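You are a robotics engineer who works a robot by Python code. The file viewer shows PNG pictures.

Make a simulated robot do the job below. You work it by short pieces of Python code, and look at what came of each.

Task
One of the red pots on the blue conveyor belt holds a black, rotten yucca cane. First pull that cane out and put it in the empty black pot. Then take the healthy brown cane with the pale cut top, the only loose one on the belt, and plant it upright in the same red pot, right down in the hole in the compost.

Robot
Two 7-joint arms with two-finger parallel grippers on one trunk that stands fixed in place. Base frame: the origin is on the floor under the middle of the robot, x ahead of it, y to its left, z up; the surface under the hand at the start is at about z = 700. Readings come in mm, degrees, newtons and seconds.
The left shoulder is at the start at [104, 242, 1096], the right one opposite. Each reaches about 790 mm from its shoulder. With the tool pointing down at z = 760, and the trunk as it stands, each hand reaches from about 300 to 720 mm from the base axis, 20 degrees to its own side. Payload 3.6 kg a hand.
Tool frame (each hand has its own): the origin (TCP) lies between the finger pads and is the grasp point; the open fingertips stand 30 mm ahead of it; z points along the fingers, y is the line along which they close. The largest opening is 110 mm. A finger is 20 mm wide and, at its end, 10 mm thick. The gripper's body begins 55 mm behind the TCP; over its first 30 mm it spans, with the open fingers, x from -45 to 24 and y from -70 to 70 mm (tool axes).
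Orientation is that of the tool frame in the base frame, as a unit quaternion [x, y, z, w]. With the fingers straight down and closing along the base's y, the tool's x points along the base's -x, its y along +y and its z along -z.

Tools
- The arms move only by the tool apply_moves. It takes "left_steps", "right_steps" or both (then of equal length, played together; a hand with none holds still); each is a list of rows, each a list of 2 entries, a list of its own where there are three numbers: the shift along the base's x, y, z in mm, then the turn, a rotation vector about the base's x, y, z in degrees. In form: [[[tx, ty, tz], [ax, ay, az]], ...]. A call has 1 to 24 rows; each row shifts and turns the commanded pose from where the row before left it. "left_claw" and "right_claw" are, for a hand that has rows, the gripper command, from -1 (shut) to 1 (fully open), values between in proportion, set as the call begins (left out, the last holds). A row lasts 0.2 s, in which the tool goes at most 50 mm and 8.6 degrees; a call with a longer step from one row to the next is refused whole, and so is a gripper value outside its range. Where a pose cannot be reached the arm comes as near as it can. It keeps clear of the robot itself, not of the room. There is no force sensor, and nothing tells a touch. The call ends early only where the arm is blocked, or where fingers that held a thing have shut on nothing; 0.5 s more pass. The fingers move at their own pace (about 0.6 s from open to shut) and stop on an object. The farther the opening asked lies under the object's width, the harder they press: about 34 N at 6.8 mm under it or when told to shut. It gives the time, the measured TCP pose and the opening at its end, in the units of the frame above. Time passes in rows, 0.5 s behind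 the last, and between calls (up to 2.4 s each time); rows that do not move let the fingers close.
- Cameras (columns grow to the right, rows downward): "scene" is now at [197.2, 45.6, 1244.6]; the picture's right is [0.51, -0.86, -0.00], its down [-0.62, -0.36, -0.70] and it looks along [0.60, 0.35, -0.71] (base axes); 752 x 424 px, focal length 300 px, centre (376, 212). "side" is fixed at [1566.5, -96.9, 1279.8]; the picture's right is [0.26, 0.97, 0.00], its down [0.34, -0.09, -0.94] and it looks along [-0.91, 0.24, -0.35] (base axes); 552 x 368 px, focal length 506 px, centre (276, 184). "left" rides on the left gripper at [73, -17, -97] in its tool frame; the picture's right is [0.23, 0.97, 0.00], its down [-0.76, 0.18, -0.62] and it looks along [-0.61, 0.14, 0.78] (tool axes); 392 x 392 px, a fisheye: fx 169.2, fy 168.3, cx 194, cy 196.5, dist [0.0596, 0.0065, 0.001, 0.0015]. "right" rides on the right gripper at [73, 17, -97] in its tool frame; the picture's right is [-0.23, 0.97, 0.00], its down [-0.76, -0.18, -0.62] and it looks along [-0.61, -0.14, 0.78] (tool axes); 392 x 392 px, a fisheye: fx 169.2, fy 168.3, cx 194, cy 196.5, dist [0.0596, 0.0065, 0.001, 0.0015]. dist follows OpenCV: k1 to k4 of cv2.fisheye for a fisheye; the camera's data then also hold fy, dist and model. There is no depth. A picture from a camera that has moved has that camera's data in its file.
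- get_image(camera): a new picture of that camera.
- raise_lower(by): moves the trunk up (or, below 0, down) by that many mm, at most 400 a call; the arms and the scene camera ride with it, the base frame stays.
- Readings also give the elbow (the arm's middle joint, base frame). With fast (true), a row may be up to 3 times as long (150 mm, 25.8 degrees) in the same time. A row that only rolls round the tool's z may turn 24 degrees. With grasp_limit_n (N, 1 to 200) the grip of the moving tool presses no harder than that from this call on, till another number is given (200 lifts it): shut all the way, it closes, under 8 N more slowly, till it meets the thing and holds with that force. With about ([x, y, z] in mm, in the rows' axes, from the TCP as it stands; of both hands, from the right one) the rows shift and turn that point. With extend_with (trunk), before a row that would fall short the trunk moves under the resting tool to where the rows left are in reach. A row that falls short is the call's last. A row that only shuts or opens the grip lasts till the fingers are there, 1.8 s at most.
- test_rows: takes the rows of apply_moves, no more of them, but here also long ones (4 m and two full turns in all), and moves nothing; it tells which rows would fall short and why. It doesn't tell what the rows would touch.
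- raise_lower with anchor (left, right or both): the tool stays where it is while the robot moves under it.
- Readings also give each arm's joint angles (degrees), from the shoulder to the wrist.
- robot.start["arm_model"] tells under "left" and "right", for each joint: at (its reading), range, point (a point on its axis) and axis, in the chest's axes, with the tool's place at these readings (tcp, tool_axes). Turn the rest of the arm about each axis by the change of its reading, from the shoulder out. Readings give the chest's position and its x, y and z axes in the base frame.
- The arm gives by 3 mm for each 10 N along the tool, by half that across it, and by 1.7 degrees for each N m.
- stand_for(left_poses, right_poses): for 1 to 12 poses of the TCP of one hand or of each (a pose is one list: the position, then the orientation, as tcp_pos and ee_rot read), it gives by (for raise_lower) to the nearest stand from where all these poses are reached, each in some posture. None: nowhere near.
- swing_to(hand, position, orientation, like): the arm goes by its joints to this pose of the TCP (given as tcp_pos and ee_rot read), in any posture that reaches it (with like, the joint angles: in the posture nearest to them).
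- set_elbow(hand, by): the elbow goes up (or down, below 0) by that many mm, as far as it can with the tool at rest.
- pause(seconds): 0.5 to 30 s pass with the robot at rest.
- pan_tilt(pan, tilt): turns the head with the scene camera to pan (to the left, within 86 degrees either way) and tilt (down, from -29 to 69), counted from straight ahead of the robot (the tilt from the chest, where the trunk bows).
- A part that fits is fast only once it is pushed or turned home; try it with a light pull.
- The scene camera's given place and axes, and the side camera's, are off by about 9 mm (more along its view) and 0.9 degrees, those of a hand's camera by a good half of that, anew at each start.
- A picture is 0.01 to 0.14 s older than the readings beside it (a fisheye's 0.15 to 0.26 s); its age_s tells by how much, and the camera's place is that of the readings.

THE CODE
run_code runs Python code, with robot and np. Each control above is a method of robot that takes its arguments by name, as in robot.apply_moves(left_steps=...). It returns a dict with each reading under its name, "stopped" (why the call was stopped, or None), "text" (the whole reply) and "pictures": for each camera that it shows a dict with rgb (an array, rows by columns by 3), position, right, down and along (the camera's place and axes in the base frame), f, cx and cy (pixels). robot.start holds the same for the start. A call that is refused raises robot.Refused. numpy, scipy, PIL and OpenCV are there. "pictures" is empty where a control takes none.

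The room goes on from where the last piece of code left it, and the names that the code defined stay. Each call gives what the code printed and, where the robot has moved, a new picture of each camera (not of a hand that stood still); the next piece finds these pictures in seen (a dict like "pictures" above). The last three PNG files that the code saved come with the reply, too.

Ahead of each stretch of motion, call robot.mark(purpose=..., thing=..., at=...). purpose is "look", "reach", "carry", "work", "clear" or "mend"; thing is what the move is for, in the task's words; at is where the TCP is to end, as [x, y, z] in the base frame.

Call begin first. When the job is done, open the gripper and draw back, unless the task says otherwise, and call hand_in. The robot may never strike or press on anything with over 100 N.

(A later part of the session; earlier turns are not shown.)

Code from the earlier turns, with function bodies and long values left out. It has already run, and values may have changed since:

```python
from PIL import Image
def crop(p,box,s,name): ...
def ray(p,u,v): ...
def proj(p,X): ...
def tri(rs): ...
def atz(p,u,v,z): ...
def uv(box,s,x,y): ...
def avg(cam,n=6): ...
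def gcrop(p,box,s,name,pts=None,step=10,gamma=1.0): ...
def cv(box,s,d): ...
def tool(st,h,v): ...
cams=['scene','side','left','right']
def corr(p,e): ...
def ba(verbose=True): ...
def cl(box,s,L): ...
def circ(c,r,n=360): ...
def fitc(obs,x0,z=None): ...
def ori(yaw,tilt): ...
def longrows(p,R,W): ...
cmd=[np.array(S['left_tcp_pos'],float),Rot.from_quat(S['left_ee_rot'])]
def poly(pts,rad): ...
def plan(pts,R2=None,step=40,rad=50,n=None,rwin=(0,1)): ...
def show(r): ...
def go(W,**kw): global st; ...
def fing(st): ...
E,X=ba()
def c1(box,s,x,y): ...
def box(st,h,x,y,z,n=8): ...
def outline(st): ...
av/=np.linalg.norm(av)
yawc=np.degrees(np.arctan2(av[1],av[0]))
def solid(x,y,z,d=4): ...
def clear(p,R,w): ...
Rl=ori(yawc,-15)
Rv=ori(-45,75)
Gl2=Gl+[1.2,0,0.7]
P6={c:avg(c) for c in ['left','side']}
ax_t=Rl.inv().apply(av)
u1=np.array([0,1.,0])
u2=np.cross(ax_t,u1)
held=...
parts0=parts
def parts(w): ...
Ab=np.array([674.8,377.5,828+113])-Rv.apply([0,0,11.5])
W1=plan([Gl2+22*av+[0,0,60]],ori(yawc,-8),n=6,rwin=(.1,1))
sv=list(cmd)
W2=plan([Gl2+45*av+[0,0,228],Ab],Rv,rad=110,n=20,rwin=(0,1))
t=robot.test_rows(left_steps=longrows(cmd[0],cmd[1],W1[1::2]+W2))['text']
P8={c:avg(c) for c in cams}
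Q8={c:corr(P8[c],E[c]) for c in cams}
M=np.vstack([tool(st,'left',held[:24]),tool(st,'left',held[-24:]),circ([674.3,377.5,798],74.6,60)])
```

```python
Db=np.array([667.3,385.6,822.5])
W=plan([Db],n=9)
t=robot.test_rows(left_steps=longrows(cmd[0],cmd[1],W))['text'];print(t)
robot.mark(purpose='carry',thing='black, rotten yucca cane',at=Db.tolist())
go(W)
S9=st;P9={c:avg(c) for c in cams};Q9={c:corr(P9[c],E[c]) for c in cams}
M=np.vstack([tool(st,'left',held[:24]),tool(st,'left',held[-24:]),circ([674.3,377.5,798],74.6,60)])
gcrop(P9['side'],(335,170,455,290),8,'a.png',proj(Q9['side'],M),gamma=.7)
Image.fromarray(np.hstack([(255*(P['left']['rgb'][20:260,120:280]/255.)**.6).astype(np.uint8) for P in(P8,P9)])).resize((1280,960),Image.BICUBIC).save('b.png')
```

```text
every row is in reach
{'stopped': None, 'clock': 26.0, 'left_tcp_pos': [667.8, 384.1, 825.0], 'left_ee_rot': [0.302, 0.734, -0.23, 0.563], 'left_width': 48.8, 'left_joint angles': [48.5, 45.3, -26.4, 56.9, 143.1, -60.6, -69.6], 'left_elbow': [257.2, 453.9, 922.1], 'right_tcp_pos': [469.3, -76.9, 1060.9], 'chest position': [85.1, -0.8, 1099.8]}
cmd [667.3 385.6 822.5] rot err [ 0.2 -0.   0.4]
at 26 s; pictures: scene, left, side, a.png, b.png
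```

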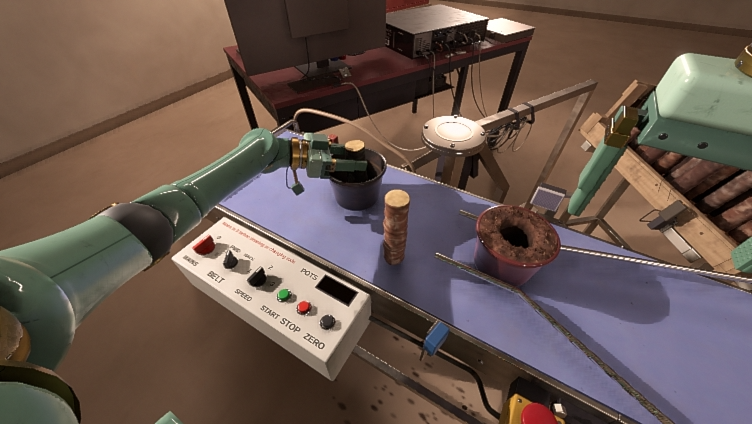

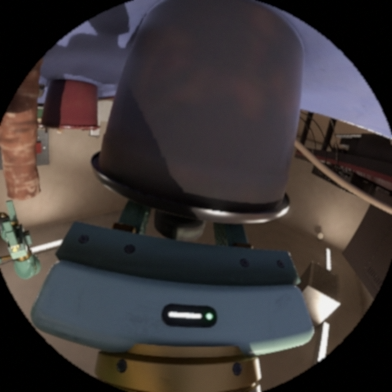

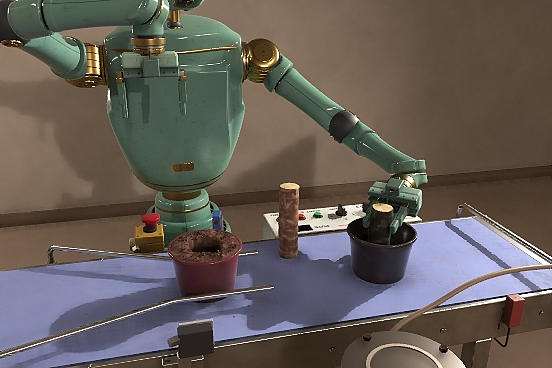

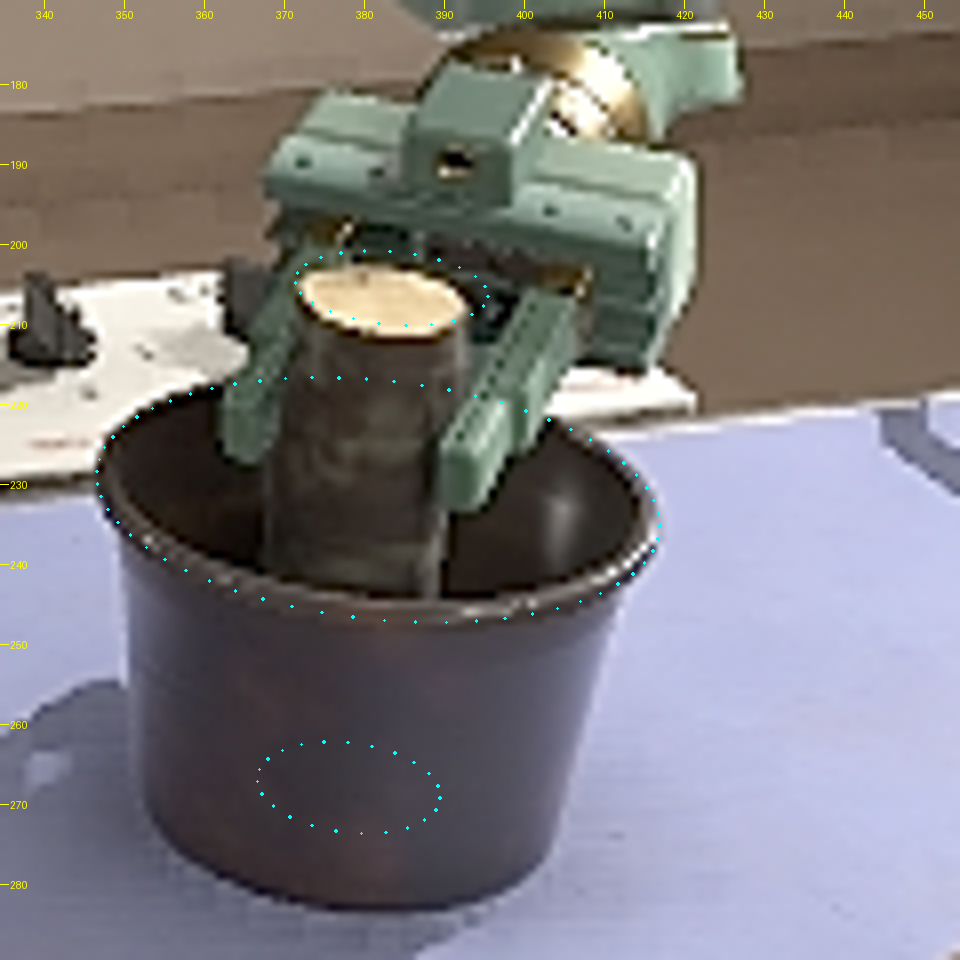

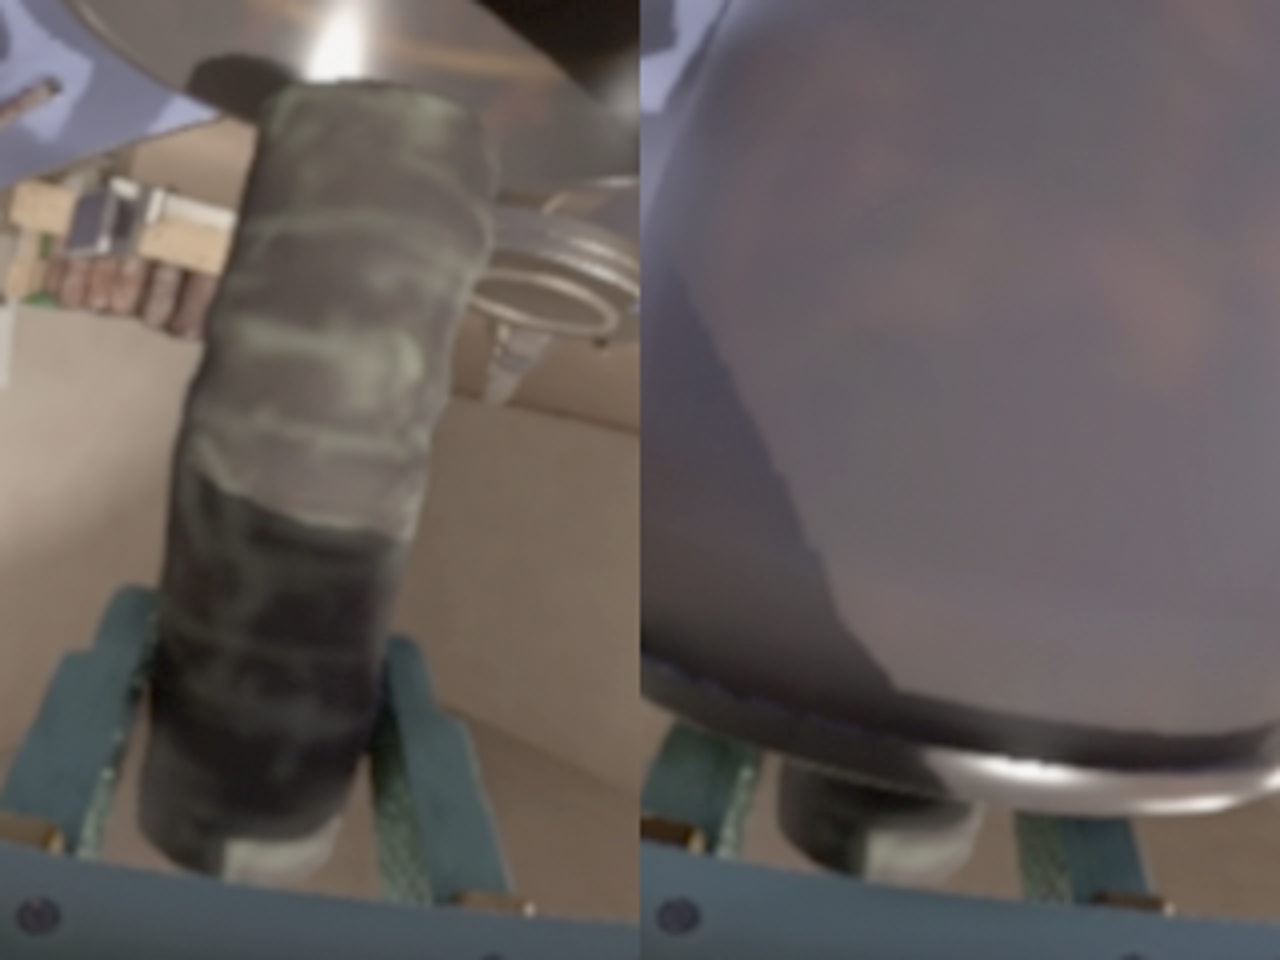

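```python
robot.mark(purpose='clear',thing='black, rotten yucca cane',at=[605,440,853])
go([(cmd[0],cmd[1])],left_claw=0.5)
held=None
obst={'good':((551.2,204.3),25,25,874),'black':((674.3,377.5),58,75,802),'bad':((675.5,376),25,25,857),'red':((650.5,-.5),58,76,807)}
def clear(p,R,w,names=None):
    V=R.apply(np.vstack(list(parts(w).values())))+p; out=[]
    for k in names or obst:
        c,r0,r1,zt=obst[k]
        rr=r0+(r1-r0)*np.clip((V[:,2]-700)/(zt-700),0,1)
        dr=np.hypot(V[:,0]-c[0],V[:,1]-c[1])-rr; dz=V[:,2]-zt
        out.append(np.where((dr>0)&(dz>0),np.hypot(dr,dz),np.maximum(dr,dz)).min())
    return np.array(out+[V[:,2].min()-700.5])
Rg=ori(-50,62); Gg=np.array([551.2,204.3,828.]); preg=Gg-Rg.apply([0,0,70])
W=plan([Db-Rv.apply([0,0,105])+[0,0,8],Gg-Rg.apply([0,0,125])-[0,0,15],preg],Rg,rad=[55,55],rwin=(.2,.9),step=32)
for p,R in W: print(p,clear(p,R,83))
print(robot.test_rows(left_steps=longrows(cmd[0],cmd[1],W+[(Gg,Rg),(Gg+[0,0,135],Rg),([651,0,960],Rg),([651,0,845],Rg)]))['text'])
```

```text
{'stopped': None, 'clock': 26.6, 'left_tcp_pos': [667.0, 384.0, 822.2], 'left_ee_rot': [0.302, 0.734, -0.231, 0.563], 'left_width': 82.8, 'left_joint angles': [48.5, 45.1, -26.3, 56.5, 143.1, -60.8, -69.8], 'left_elbow': [253.5, 451.6, 918.8], 'right_tcp_pos': [469.6, -76.6, 1060.7], 'chest position': [86.4, -0.0, 1099.3]}
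cmd [667.3 385.6 822.5] rot err [ 0.1 -0.   0.3]
[660.8 392.1 825.7] [135.6   6.3  15.5 258.7  56.2]
[647.7 405.2 832.1] [139.3  12.7  16.4 272.7  62.6]
[627.9 424.7 841.8] [148.3  22.3  29.7 294.6  72.3]
[603.7 436.8 851.8] [153.   31.8  45.3 311.   84.9]
[577.8 427.4 859.2] [140.   38.6  48.5 308.2  95.6]
[559.6 404.7 862.1] [117.3  40.6  45.2 292.1 101.8]
[543.  380.5 864.1] [ 95.7  42.2  50.2 275.6 107.2]
[526.5 356.4 866.1] [ 78.2  47.1  65.4 260.9 112.6]
[510.  332.2 868.1] [ 66.9  59.2  86.6 248.2 118.2]
[497.7 305.7 868.8] [ 57.1  74.5 108.2 233.4 122.5]
[497.8 276.8 866.4] [ 43.8  85.  123.1 210.6 123.3]
[505.8 259.3 862.9] [ 32.4  87.3 124.7 191.7 119.8]
[511.5 251.6 860.9] [ 26.6  87.5 124.4 182.  117.8]
every row is in reach
at 27 s; pictures: scene, left, side
```

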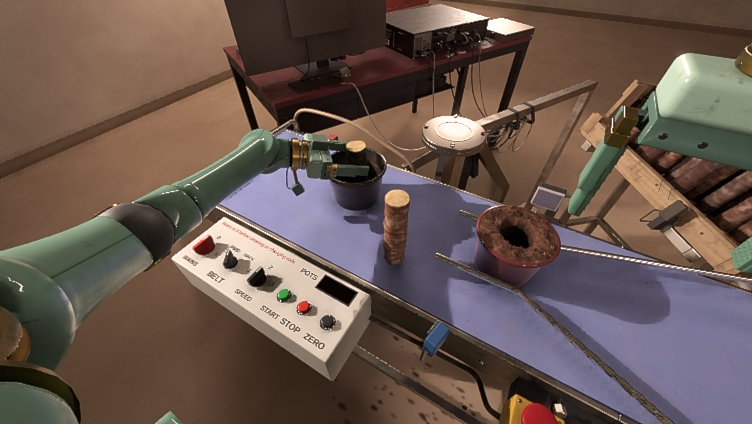

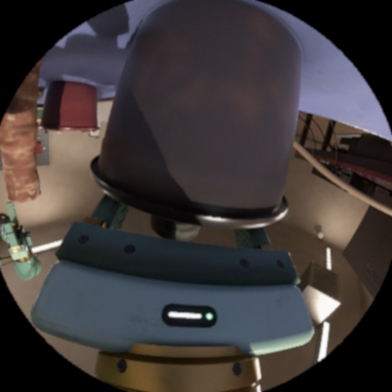

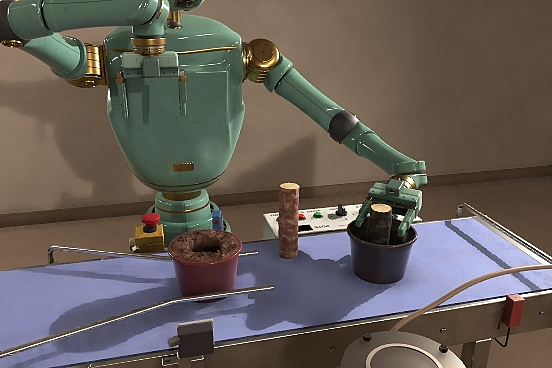

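```python
back=Db-Rv.apply([0,0,78])+[0,0,10]
robot.mark(purpose='clear',thing='black, rotten yucca cane',at=back.tolist())
go(plan([back],n=4))
W=plan([Gg-Rg.apply([0,0,120])-[0,0,15],preg],Rg,rad=55,rwin=(0,.85),step=34)
print([clear(p,R,83).min().round() for p,R in W])
if not st['stopped'] and min(clear(p,R,83).min() for p,R in W)>18:
    robot.mark(purpose='reach',thing='healthy brown cane',at=Gg.tolist())
    go(W)
    S10=st;P10={c:avg(c) for c in cams};Q10={c:corr(P10[c],E[c]) for c in cams}
    M=np.vstack([circ([551.2,204.3,z],23,30) for z in(700.5,828,873.5)]+[fing(st)])
    gcrop(P10['left'],(110,10,280,240),6,'a.png',proj(Q10['left'],M),gamma=.7)
    gcrop(P10['scene'],(320,130,430,280),8,'b.png',proj(Q10['scene'],M),gamma=.7)
```

```text
{'stopped': None, 'clock': 28.0, 'left_tcp_pos': [612.3, 438.6, 851.1], 'left_ee_rot': [0.302, 0.734, -0.231, 0.563], 'left_width': 82.8, 'left_joint angles': [36.5, 52.9, -13.3, 65.9, 145.1, -66.8, -64.3], 'left_elbow': [204.0, 485.1, 926.6], 'right_tcp_pos': [469.4, -77.4, 1060.6], 'chest position': [86.5, 1.2, 1098.7]}
cmd [614.  438.9 852.7] rot err [ 0.1 -0.   0.3]
[np.float64(34.0), np.float64(29.0), np.float64(27.0), np.float64(39.0), np.float64(45.0), np.float64(54.0), np.float64(44.0), np.float64(33.0), np.float64(27.0)]
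{'stopped': None, 'clock': 30.3, 'left_tcp_pos': [508.8, 249.3, 859.0], 'left_ee_rot': [0.362, 0.778, -0.22, 0.465], 'left_width': 82.8, 'left_joint angles': [26.6, 69.4, -29.8, 118.5, 98.7, -31.8, -21.1], 'left_elbow': [157.5, 528.6, 982.3], 'right_tcp_pos': [469.2, -77.4, 1060.8], 'chest position': [86.4, -0.6, 1100.5]}
cmd [511.5 251.6 860.9] rot err [-0.1  0.3 -0.1]
at 30 s; pictures: scene, left, side, a.png, b.png
```

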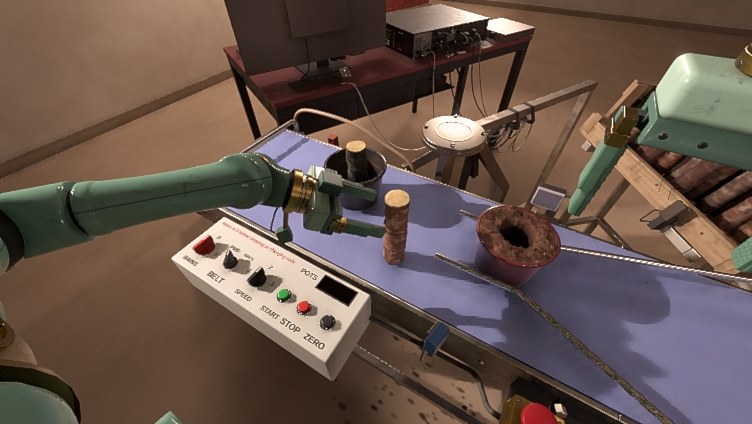

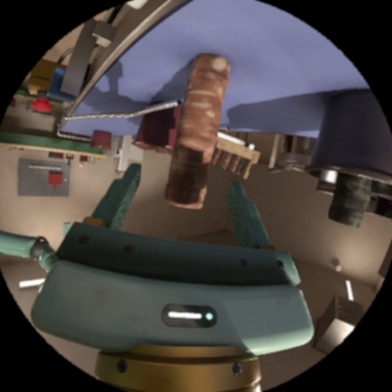

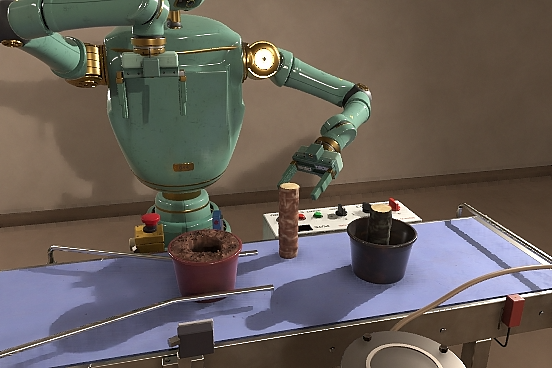

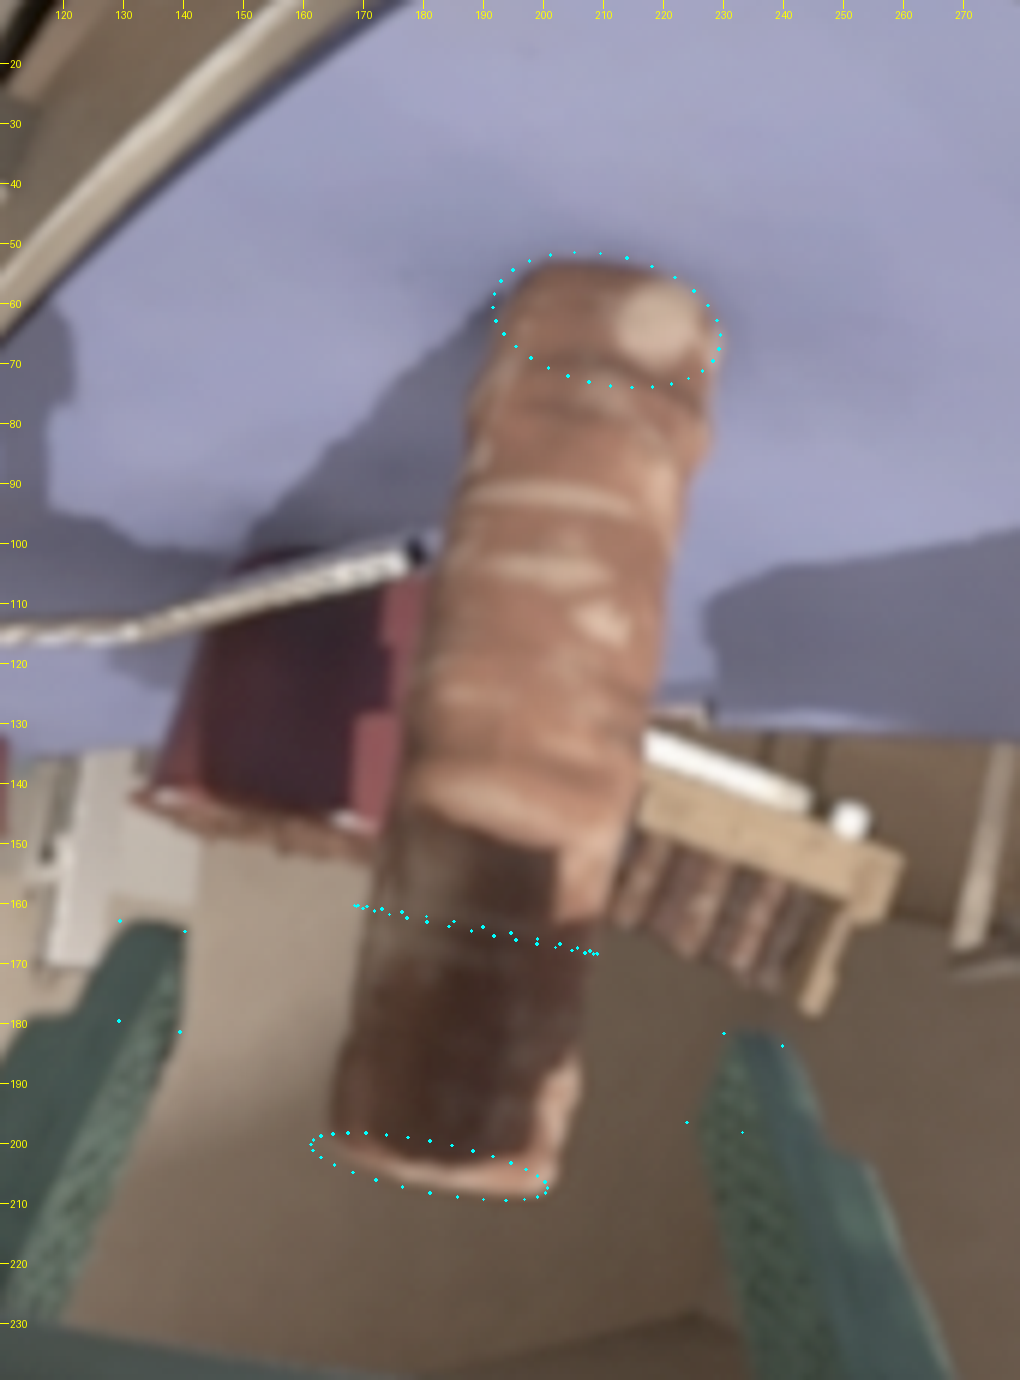

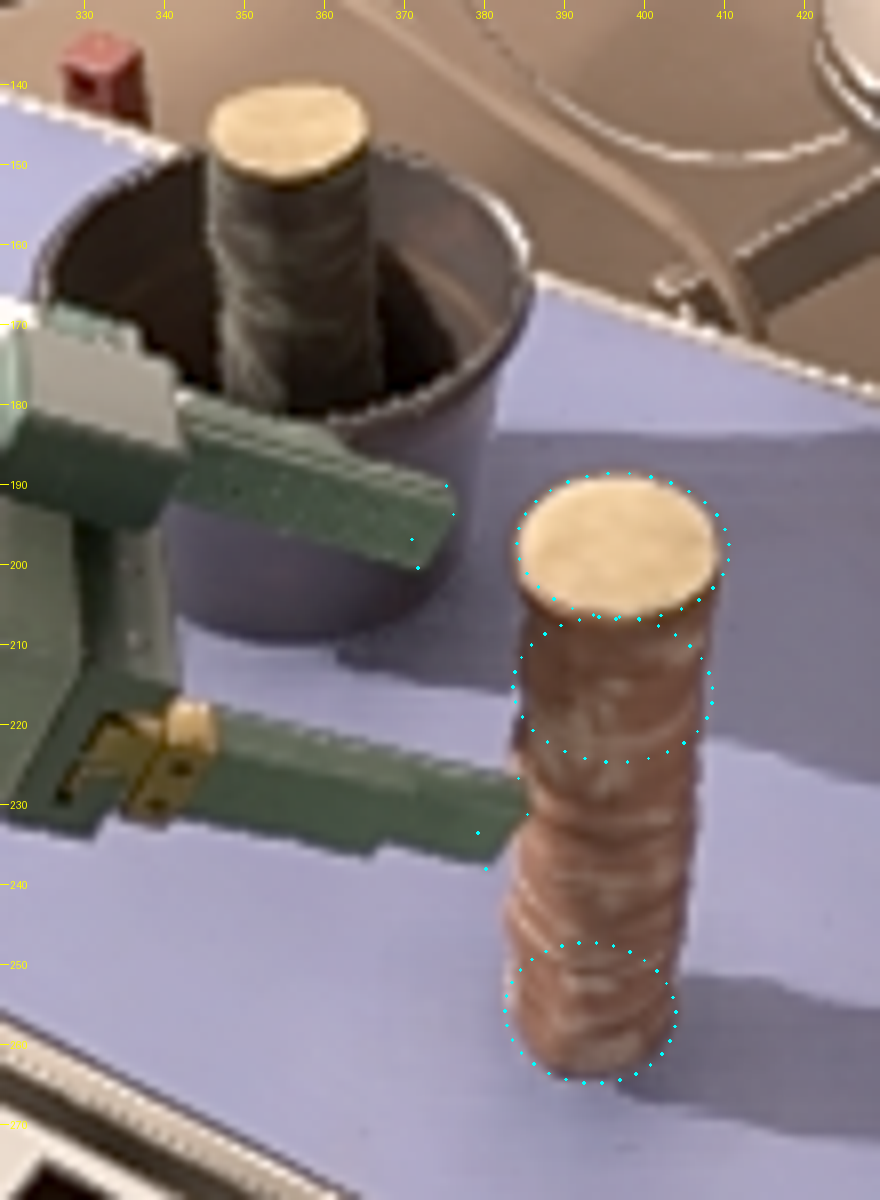

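```python
Gt=np.array([552.0,205.0,828.])
go(plan([Gt+[1.2,0.3,0]],n=6))
e=Rg.inv().apply(np.array(st['left_tcp_pos'])-Gt);print(e)
if not st['stopped'] and abs(e[1])<2.5:
    go([(cmd[0],cmd[1])],left_claw=-1)
    S11=st;P11={c:avg(c) for c in cams};Q11={c:corr(P11[c],E[c]) for c in cams}
    M=np.vstack([circ([552,205,z],23,30) for z in(700.5,828,873.5)]+[fing(st)])
    gcrop(P11['left'],(110,10,280,250),6,'a.png',proj(Q11['left'],M),gamma=.7)
    M=np.vstack([circ([650.5,-.5,798.2],75.5,60),circ([650.5,-.5,800],27,30)])
    gcrop(P11['side'],(160,210,250,310),10,'b.png',proj(Q11['side'],M),gamma=.7)
    gcrop(P11['right'],(200,145,270,215),14,'c.png',proj(Q11['right'],M),gamma=.6)
```

```text
{'stopped': None, 'clock': 31.9, 'left_tcp_pos': [552.7, 203.8, 828.4], 'left_ee_rot': [0.362, 0.778, -0.219, 0.465], 'left_width': 82.8, 'left_joint angles': [35.7, 54.4, -36.6, 109.5, 87.8, -38.3, -14.9], 'left_elbow': [201.0, 485.0, 921.6], 'right_tcp_pos': [469.3, -77.4, 1060.7], 'chest position': [86.5, -0.6, 1100.5]}
cmd [553.2 205.3 828. ] rot err [-0.   0.3 -0. ]
[-1.  -0.2  1. ]
{'stopped': None, 'clock': 32.9, 'left_tcp_pos': [553.5, 202.1, 827.5], 'left_ee_rot': [0.362, 0.778, -0.22, 0.465], 'left_width': 46.9, 'left_joint angles': [35.9, 54.3, -36.7, 109.4, 87.8, -38.4, -14.8], 'left_elbow': [201.0, 485.0, 921.6], 'right_tcp_pos': [469.3, -77.4, 1060.7], 'chest position': [86.5, -0.5, 1100.5]}
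cmd [553.2 205.3 828. ] rot err [-0.1  0.3 -0.1]
at 33 s; pictures: scene, left, side, a.png, b.png, c.png
```

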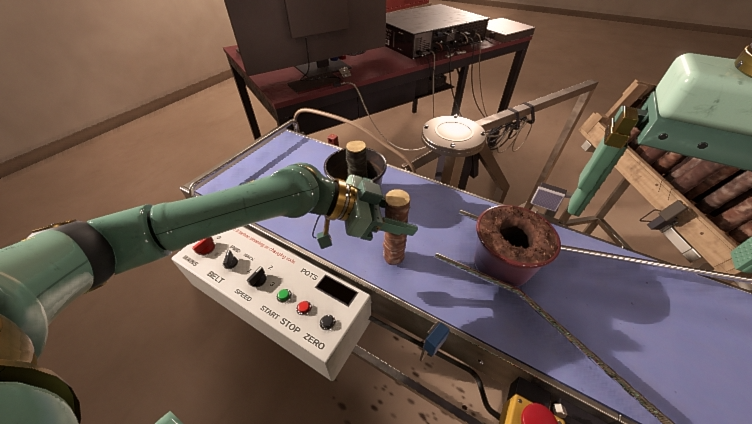

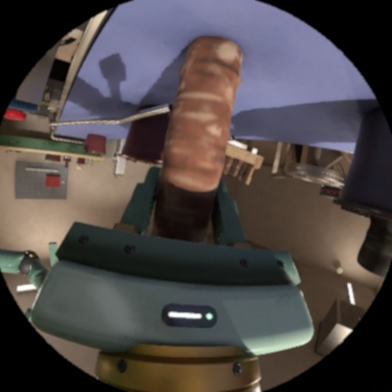

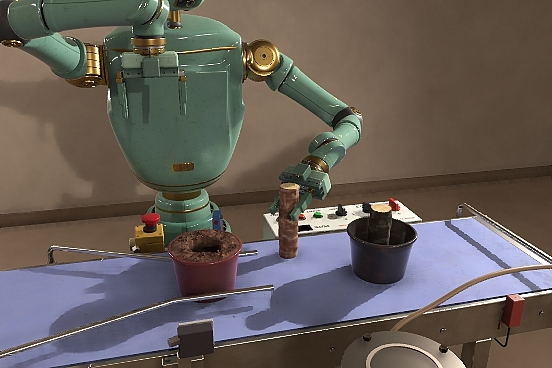

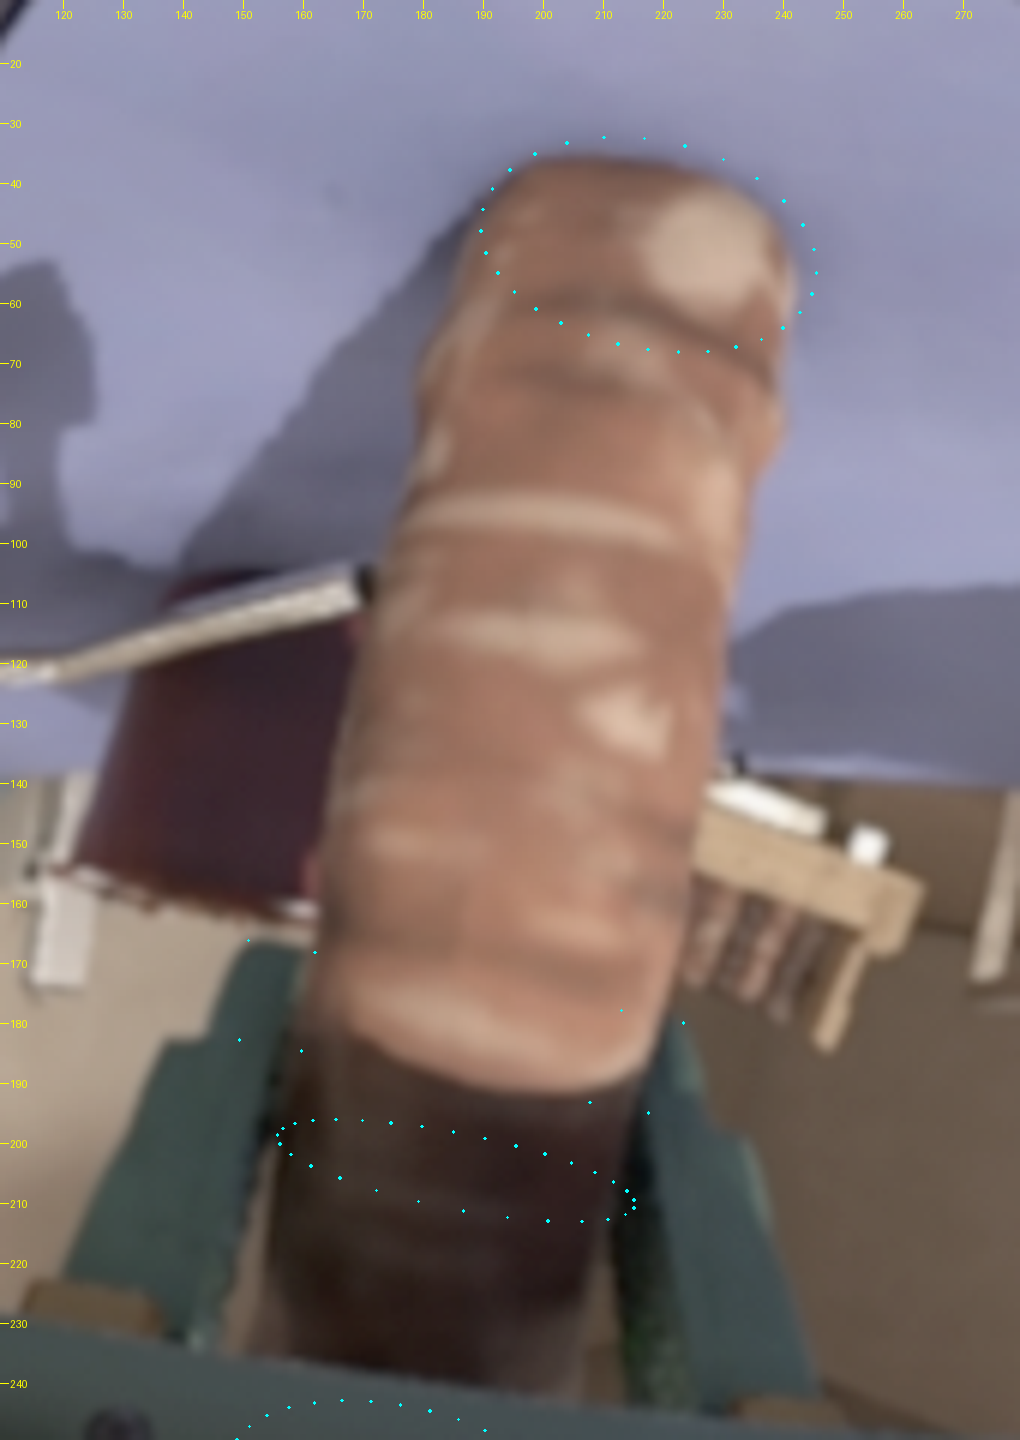

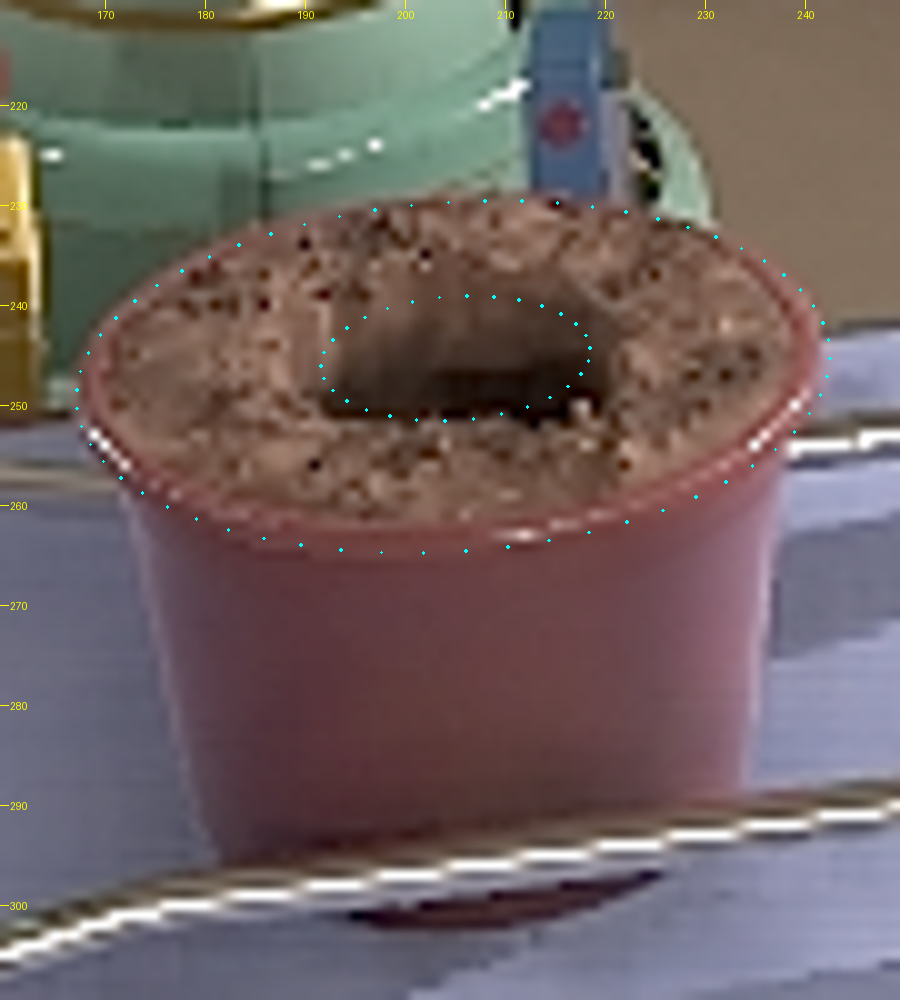

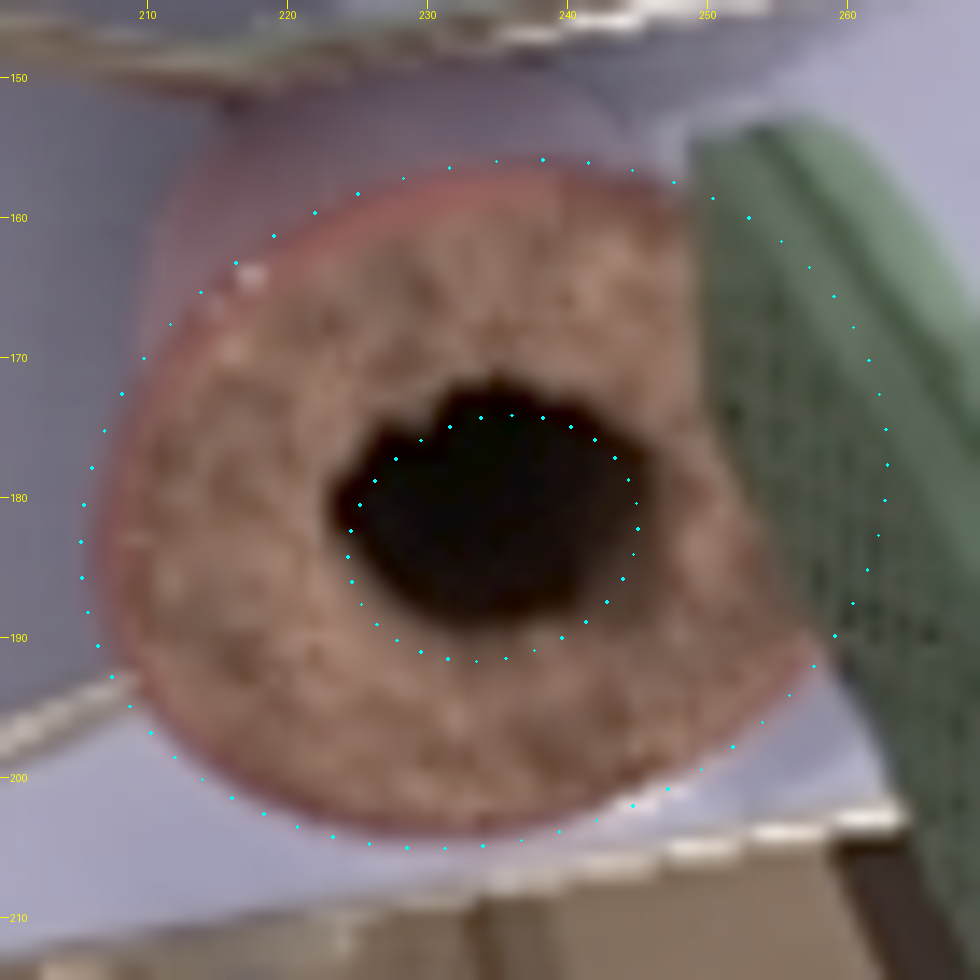

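```python
held=Rg.inv().apply(np.vstack([circ([0,0,z],24,24) for z in np.linspace(-127,46,30)]))
H=np.array([651.5,0.,950.])
W=plan([[560,192,975],H],Rg,rad=95,step=26)
print(len(W),[clear(p,R,47,['black','bad','red']).round().tolist() for p,R in W])
t=robot.test_rows(left_steps=longrows(cmd[0],cmd[1],W+[(H-[0,0,110],Rg)]))['text'];print(t)
if 'every row' in t and min(clear(p,R,47,['black','bad','red'])[:3].min() for p,R in W)>14:
    robot.mark(purpose='carry',thing='healthy brown cane',at=[651.5,0,852])
    go(W)
    S12=st;P12={c:avg(c) for c in cams};Q12={c:corr(P12[c],E[c]) for c in cams}
    M=np.vstack([tool(st,'left',held[:24]),tool(st,'left',held[-24:]),circ([650.5,-.5,798.2],75.5,60)])
    gcrop(P12['left'],(110,0,330,250),5,'a.png',proj(Q12['left'],M),gamma=.7)
    gcrop(P12['side'],(155,135,255,275),9,'b.png',proj(Q12['side'],M),gamma=.7)
    gcrop(P12['scene'],(465,130,595,280),8,'c.png',proj(Q12['scene'],M),gamma=.7)
```

```text
15 [[83.0, 124.0, 116.0, 9.0], [93.0, 124.0, 119.0, 25.0], [110.0, 127.0, 123.0, 50.0], [116.0, 135.0, 119.0, 75.0], [121.0, 148.0, 110.0, 98.0], [130.0, 163.0, 96.0, 118.0], [146.0, 178.0, 78.0, 131.0], [163.0, 192.0, 58.0, 137.0], [181.0, 204.0, 39.0, 137.0], [199.0, 215.0, 28.0, 134.0], [213.0, 226.0, 25.0, 131.0], [224.0, 240.0, 22.0, 128.0], [234.0, 254.0, 19.0, 125.0], [241.0, 261.0, 17.0, 123.0], [245.0, 264.0, 16.0, 122.0]]
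every row is in reach
{'stopped': None, 'clock': 36.3, 'left_tcp_pos': [649.5, -1.8, 949.6], 'left_ee_rot': [0.362, 0.778, -0.219, 0.465], 'left_width': 46.9, 'left_joint angles': [68.8, 20.4, -50.0, 93.1, 68.4, -60.9, 20.5], 'left_elbow': [362.1, 329.7, 938.2], 'right_tcp_pos': [469.5, -77.6, 1060.6], 'chest position': [86.7, -0.8, 1100.5]}
cmd [651.5   0.  950. ] rot err [-0.   0.3 -0. ]
at 36 s; pictures: scene, left, side, a.png, b.png, c.png
```

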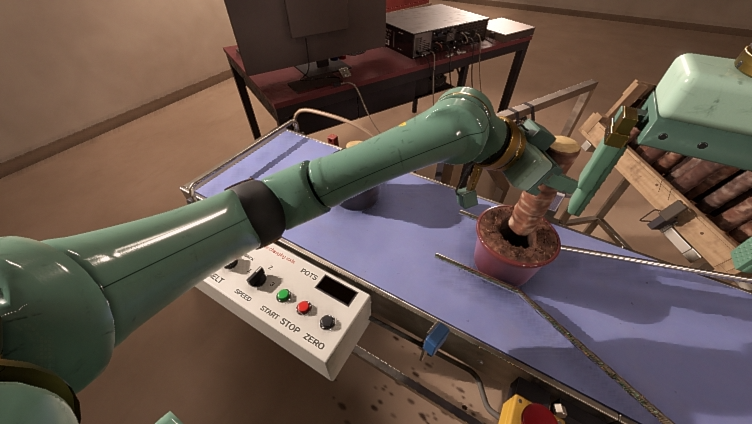

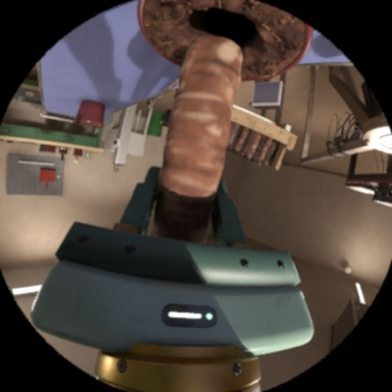

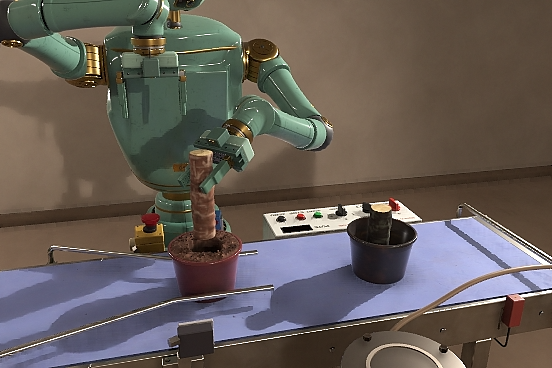

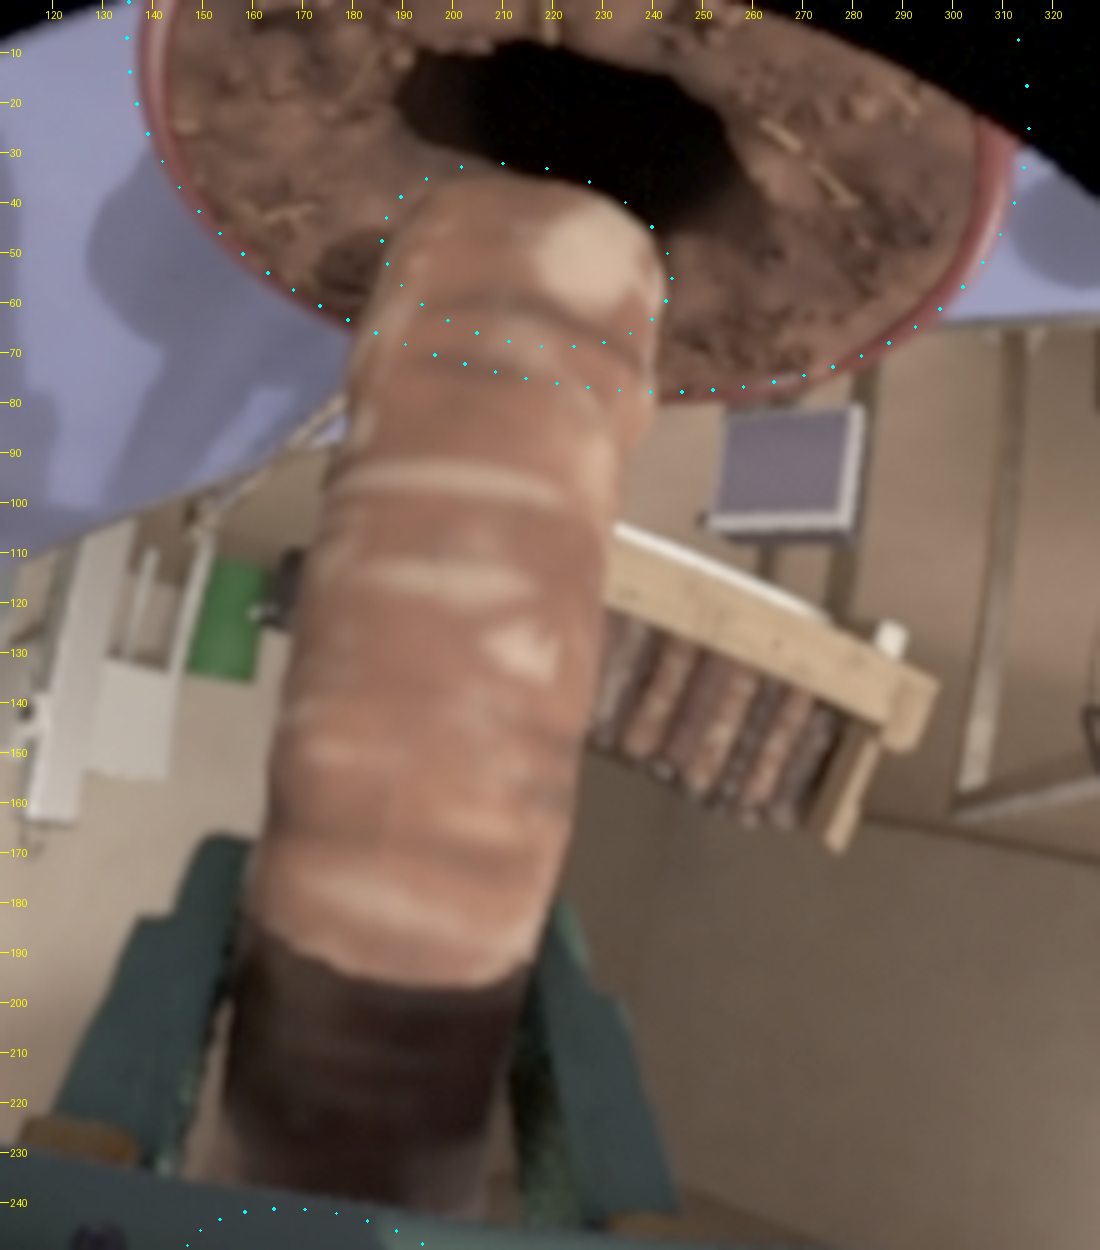

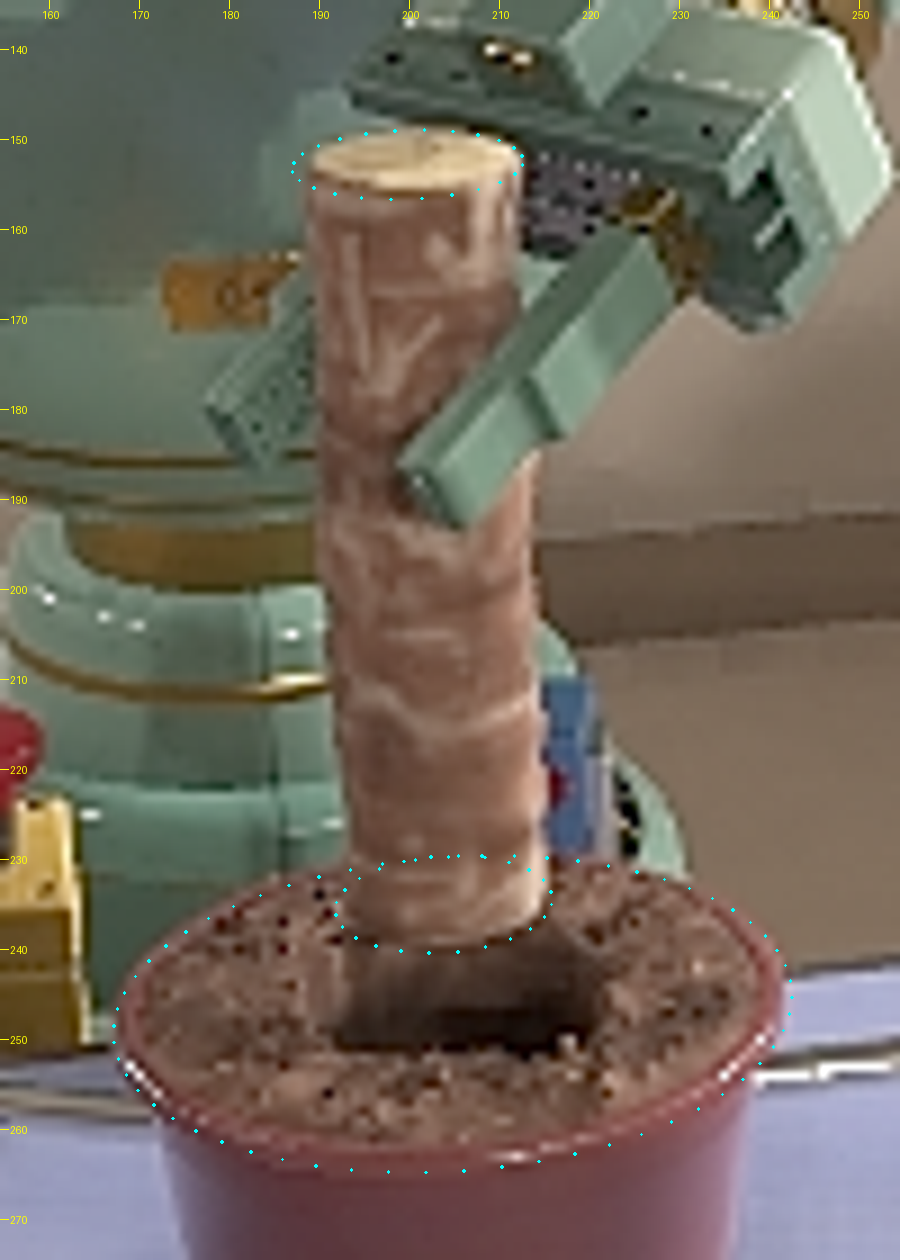

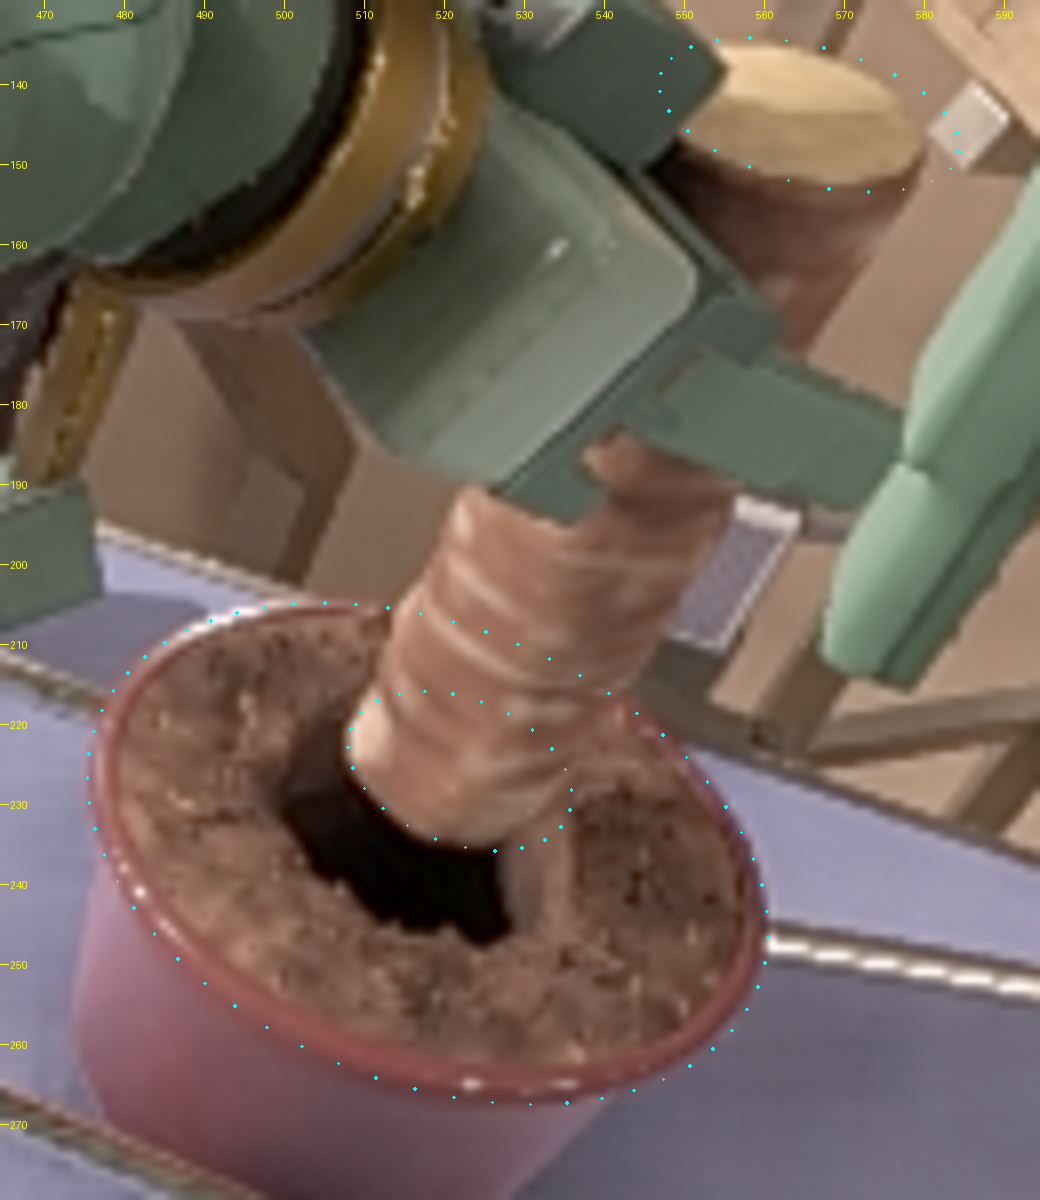

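```python
Dg=np.array([652.3,0.7,848.])
robot.mark(purpose='work',thing='healthy brown cane',at=Dg.tolist())
go(plan([[652.3,0.7,935],Dg],n=11,rad=8))
S13=st;P13={c:avg(c) for c in cams};Q13={c:corr(P13[c],E[c]) for c in cams}
M=np.vstack([tool(st,'left',held[-24:]),circ([650.5,-.5,798.2],75.5,60)])
gcrop(P13['side'],(155,170,265,310),8,'a.png',proj(Q13['side'],M),gamma=.7)
Image.fromarray(np.hstack([(255*(P['left']['rgb'][120:260,120:280]/255.)**.6).astype(np.uint8) for P in(P12,P13)])).resize((1280,560),Image.BICUBIC).save('b.png')
```

```text
{'stopped': None, 'clock': 38.9, 'left_tcp_pos': [652.1, -1.4, 851.6], 'left_ee_rot': [0.362, 0.777, -0.218, 0.466], 'left_width': 46.9, 'left_joint angles': [59.9, 19.3, -52.1, 85.7, 62.8, -47.2, 8.2], 'left_elbow': [336.0, 326.3, 902.2], 'right_tcp_pos': [468.0, -77.1, 1060.7], 'chest position': [84.9, 1.1, 1099.4]}
cmd [652.3   0.7 848. ] rot err [-0.   0.1 -0. ]
at 39 s; pictures: scene, left, side, a.png, b.png
```

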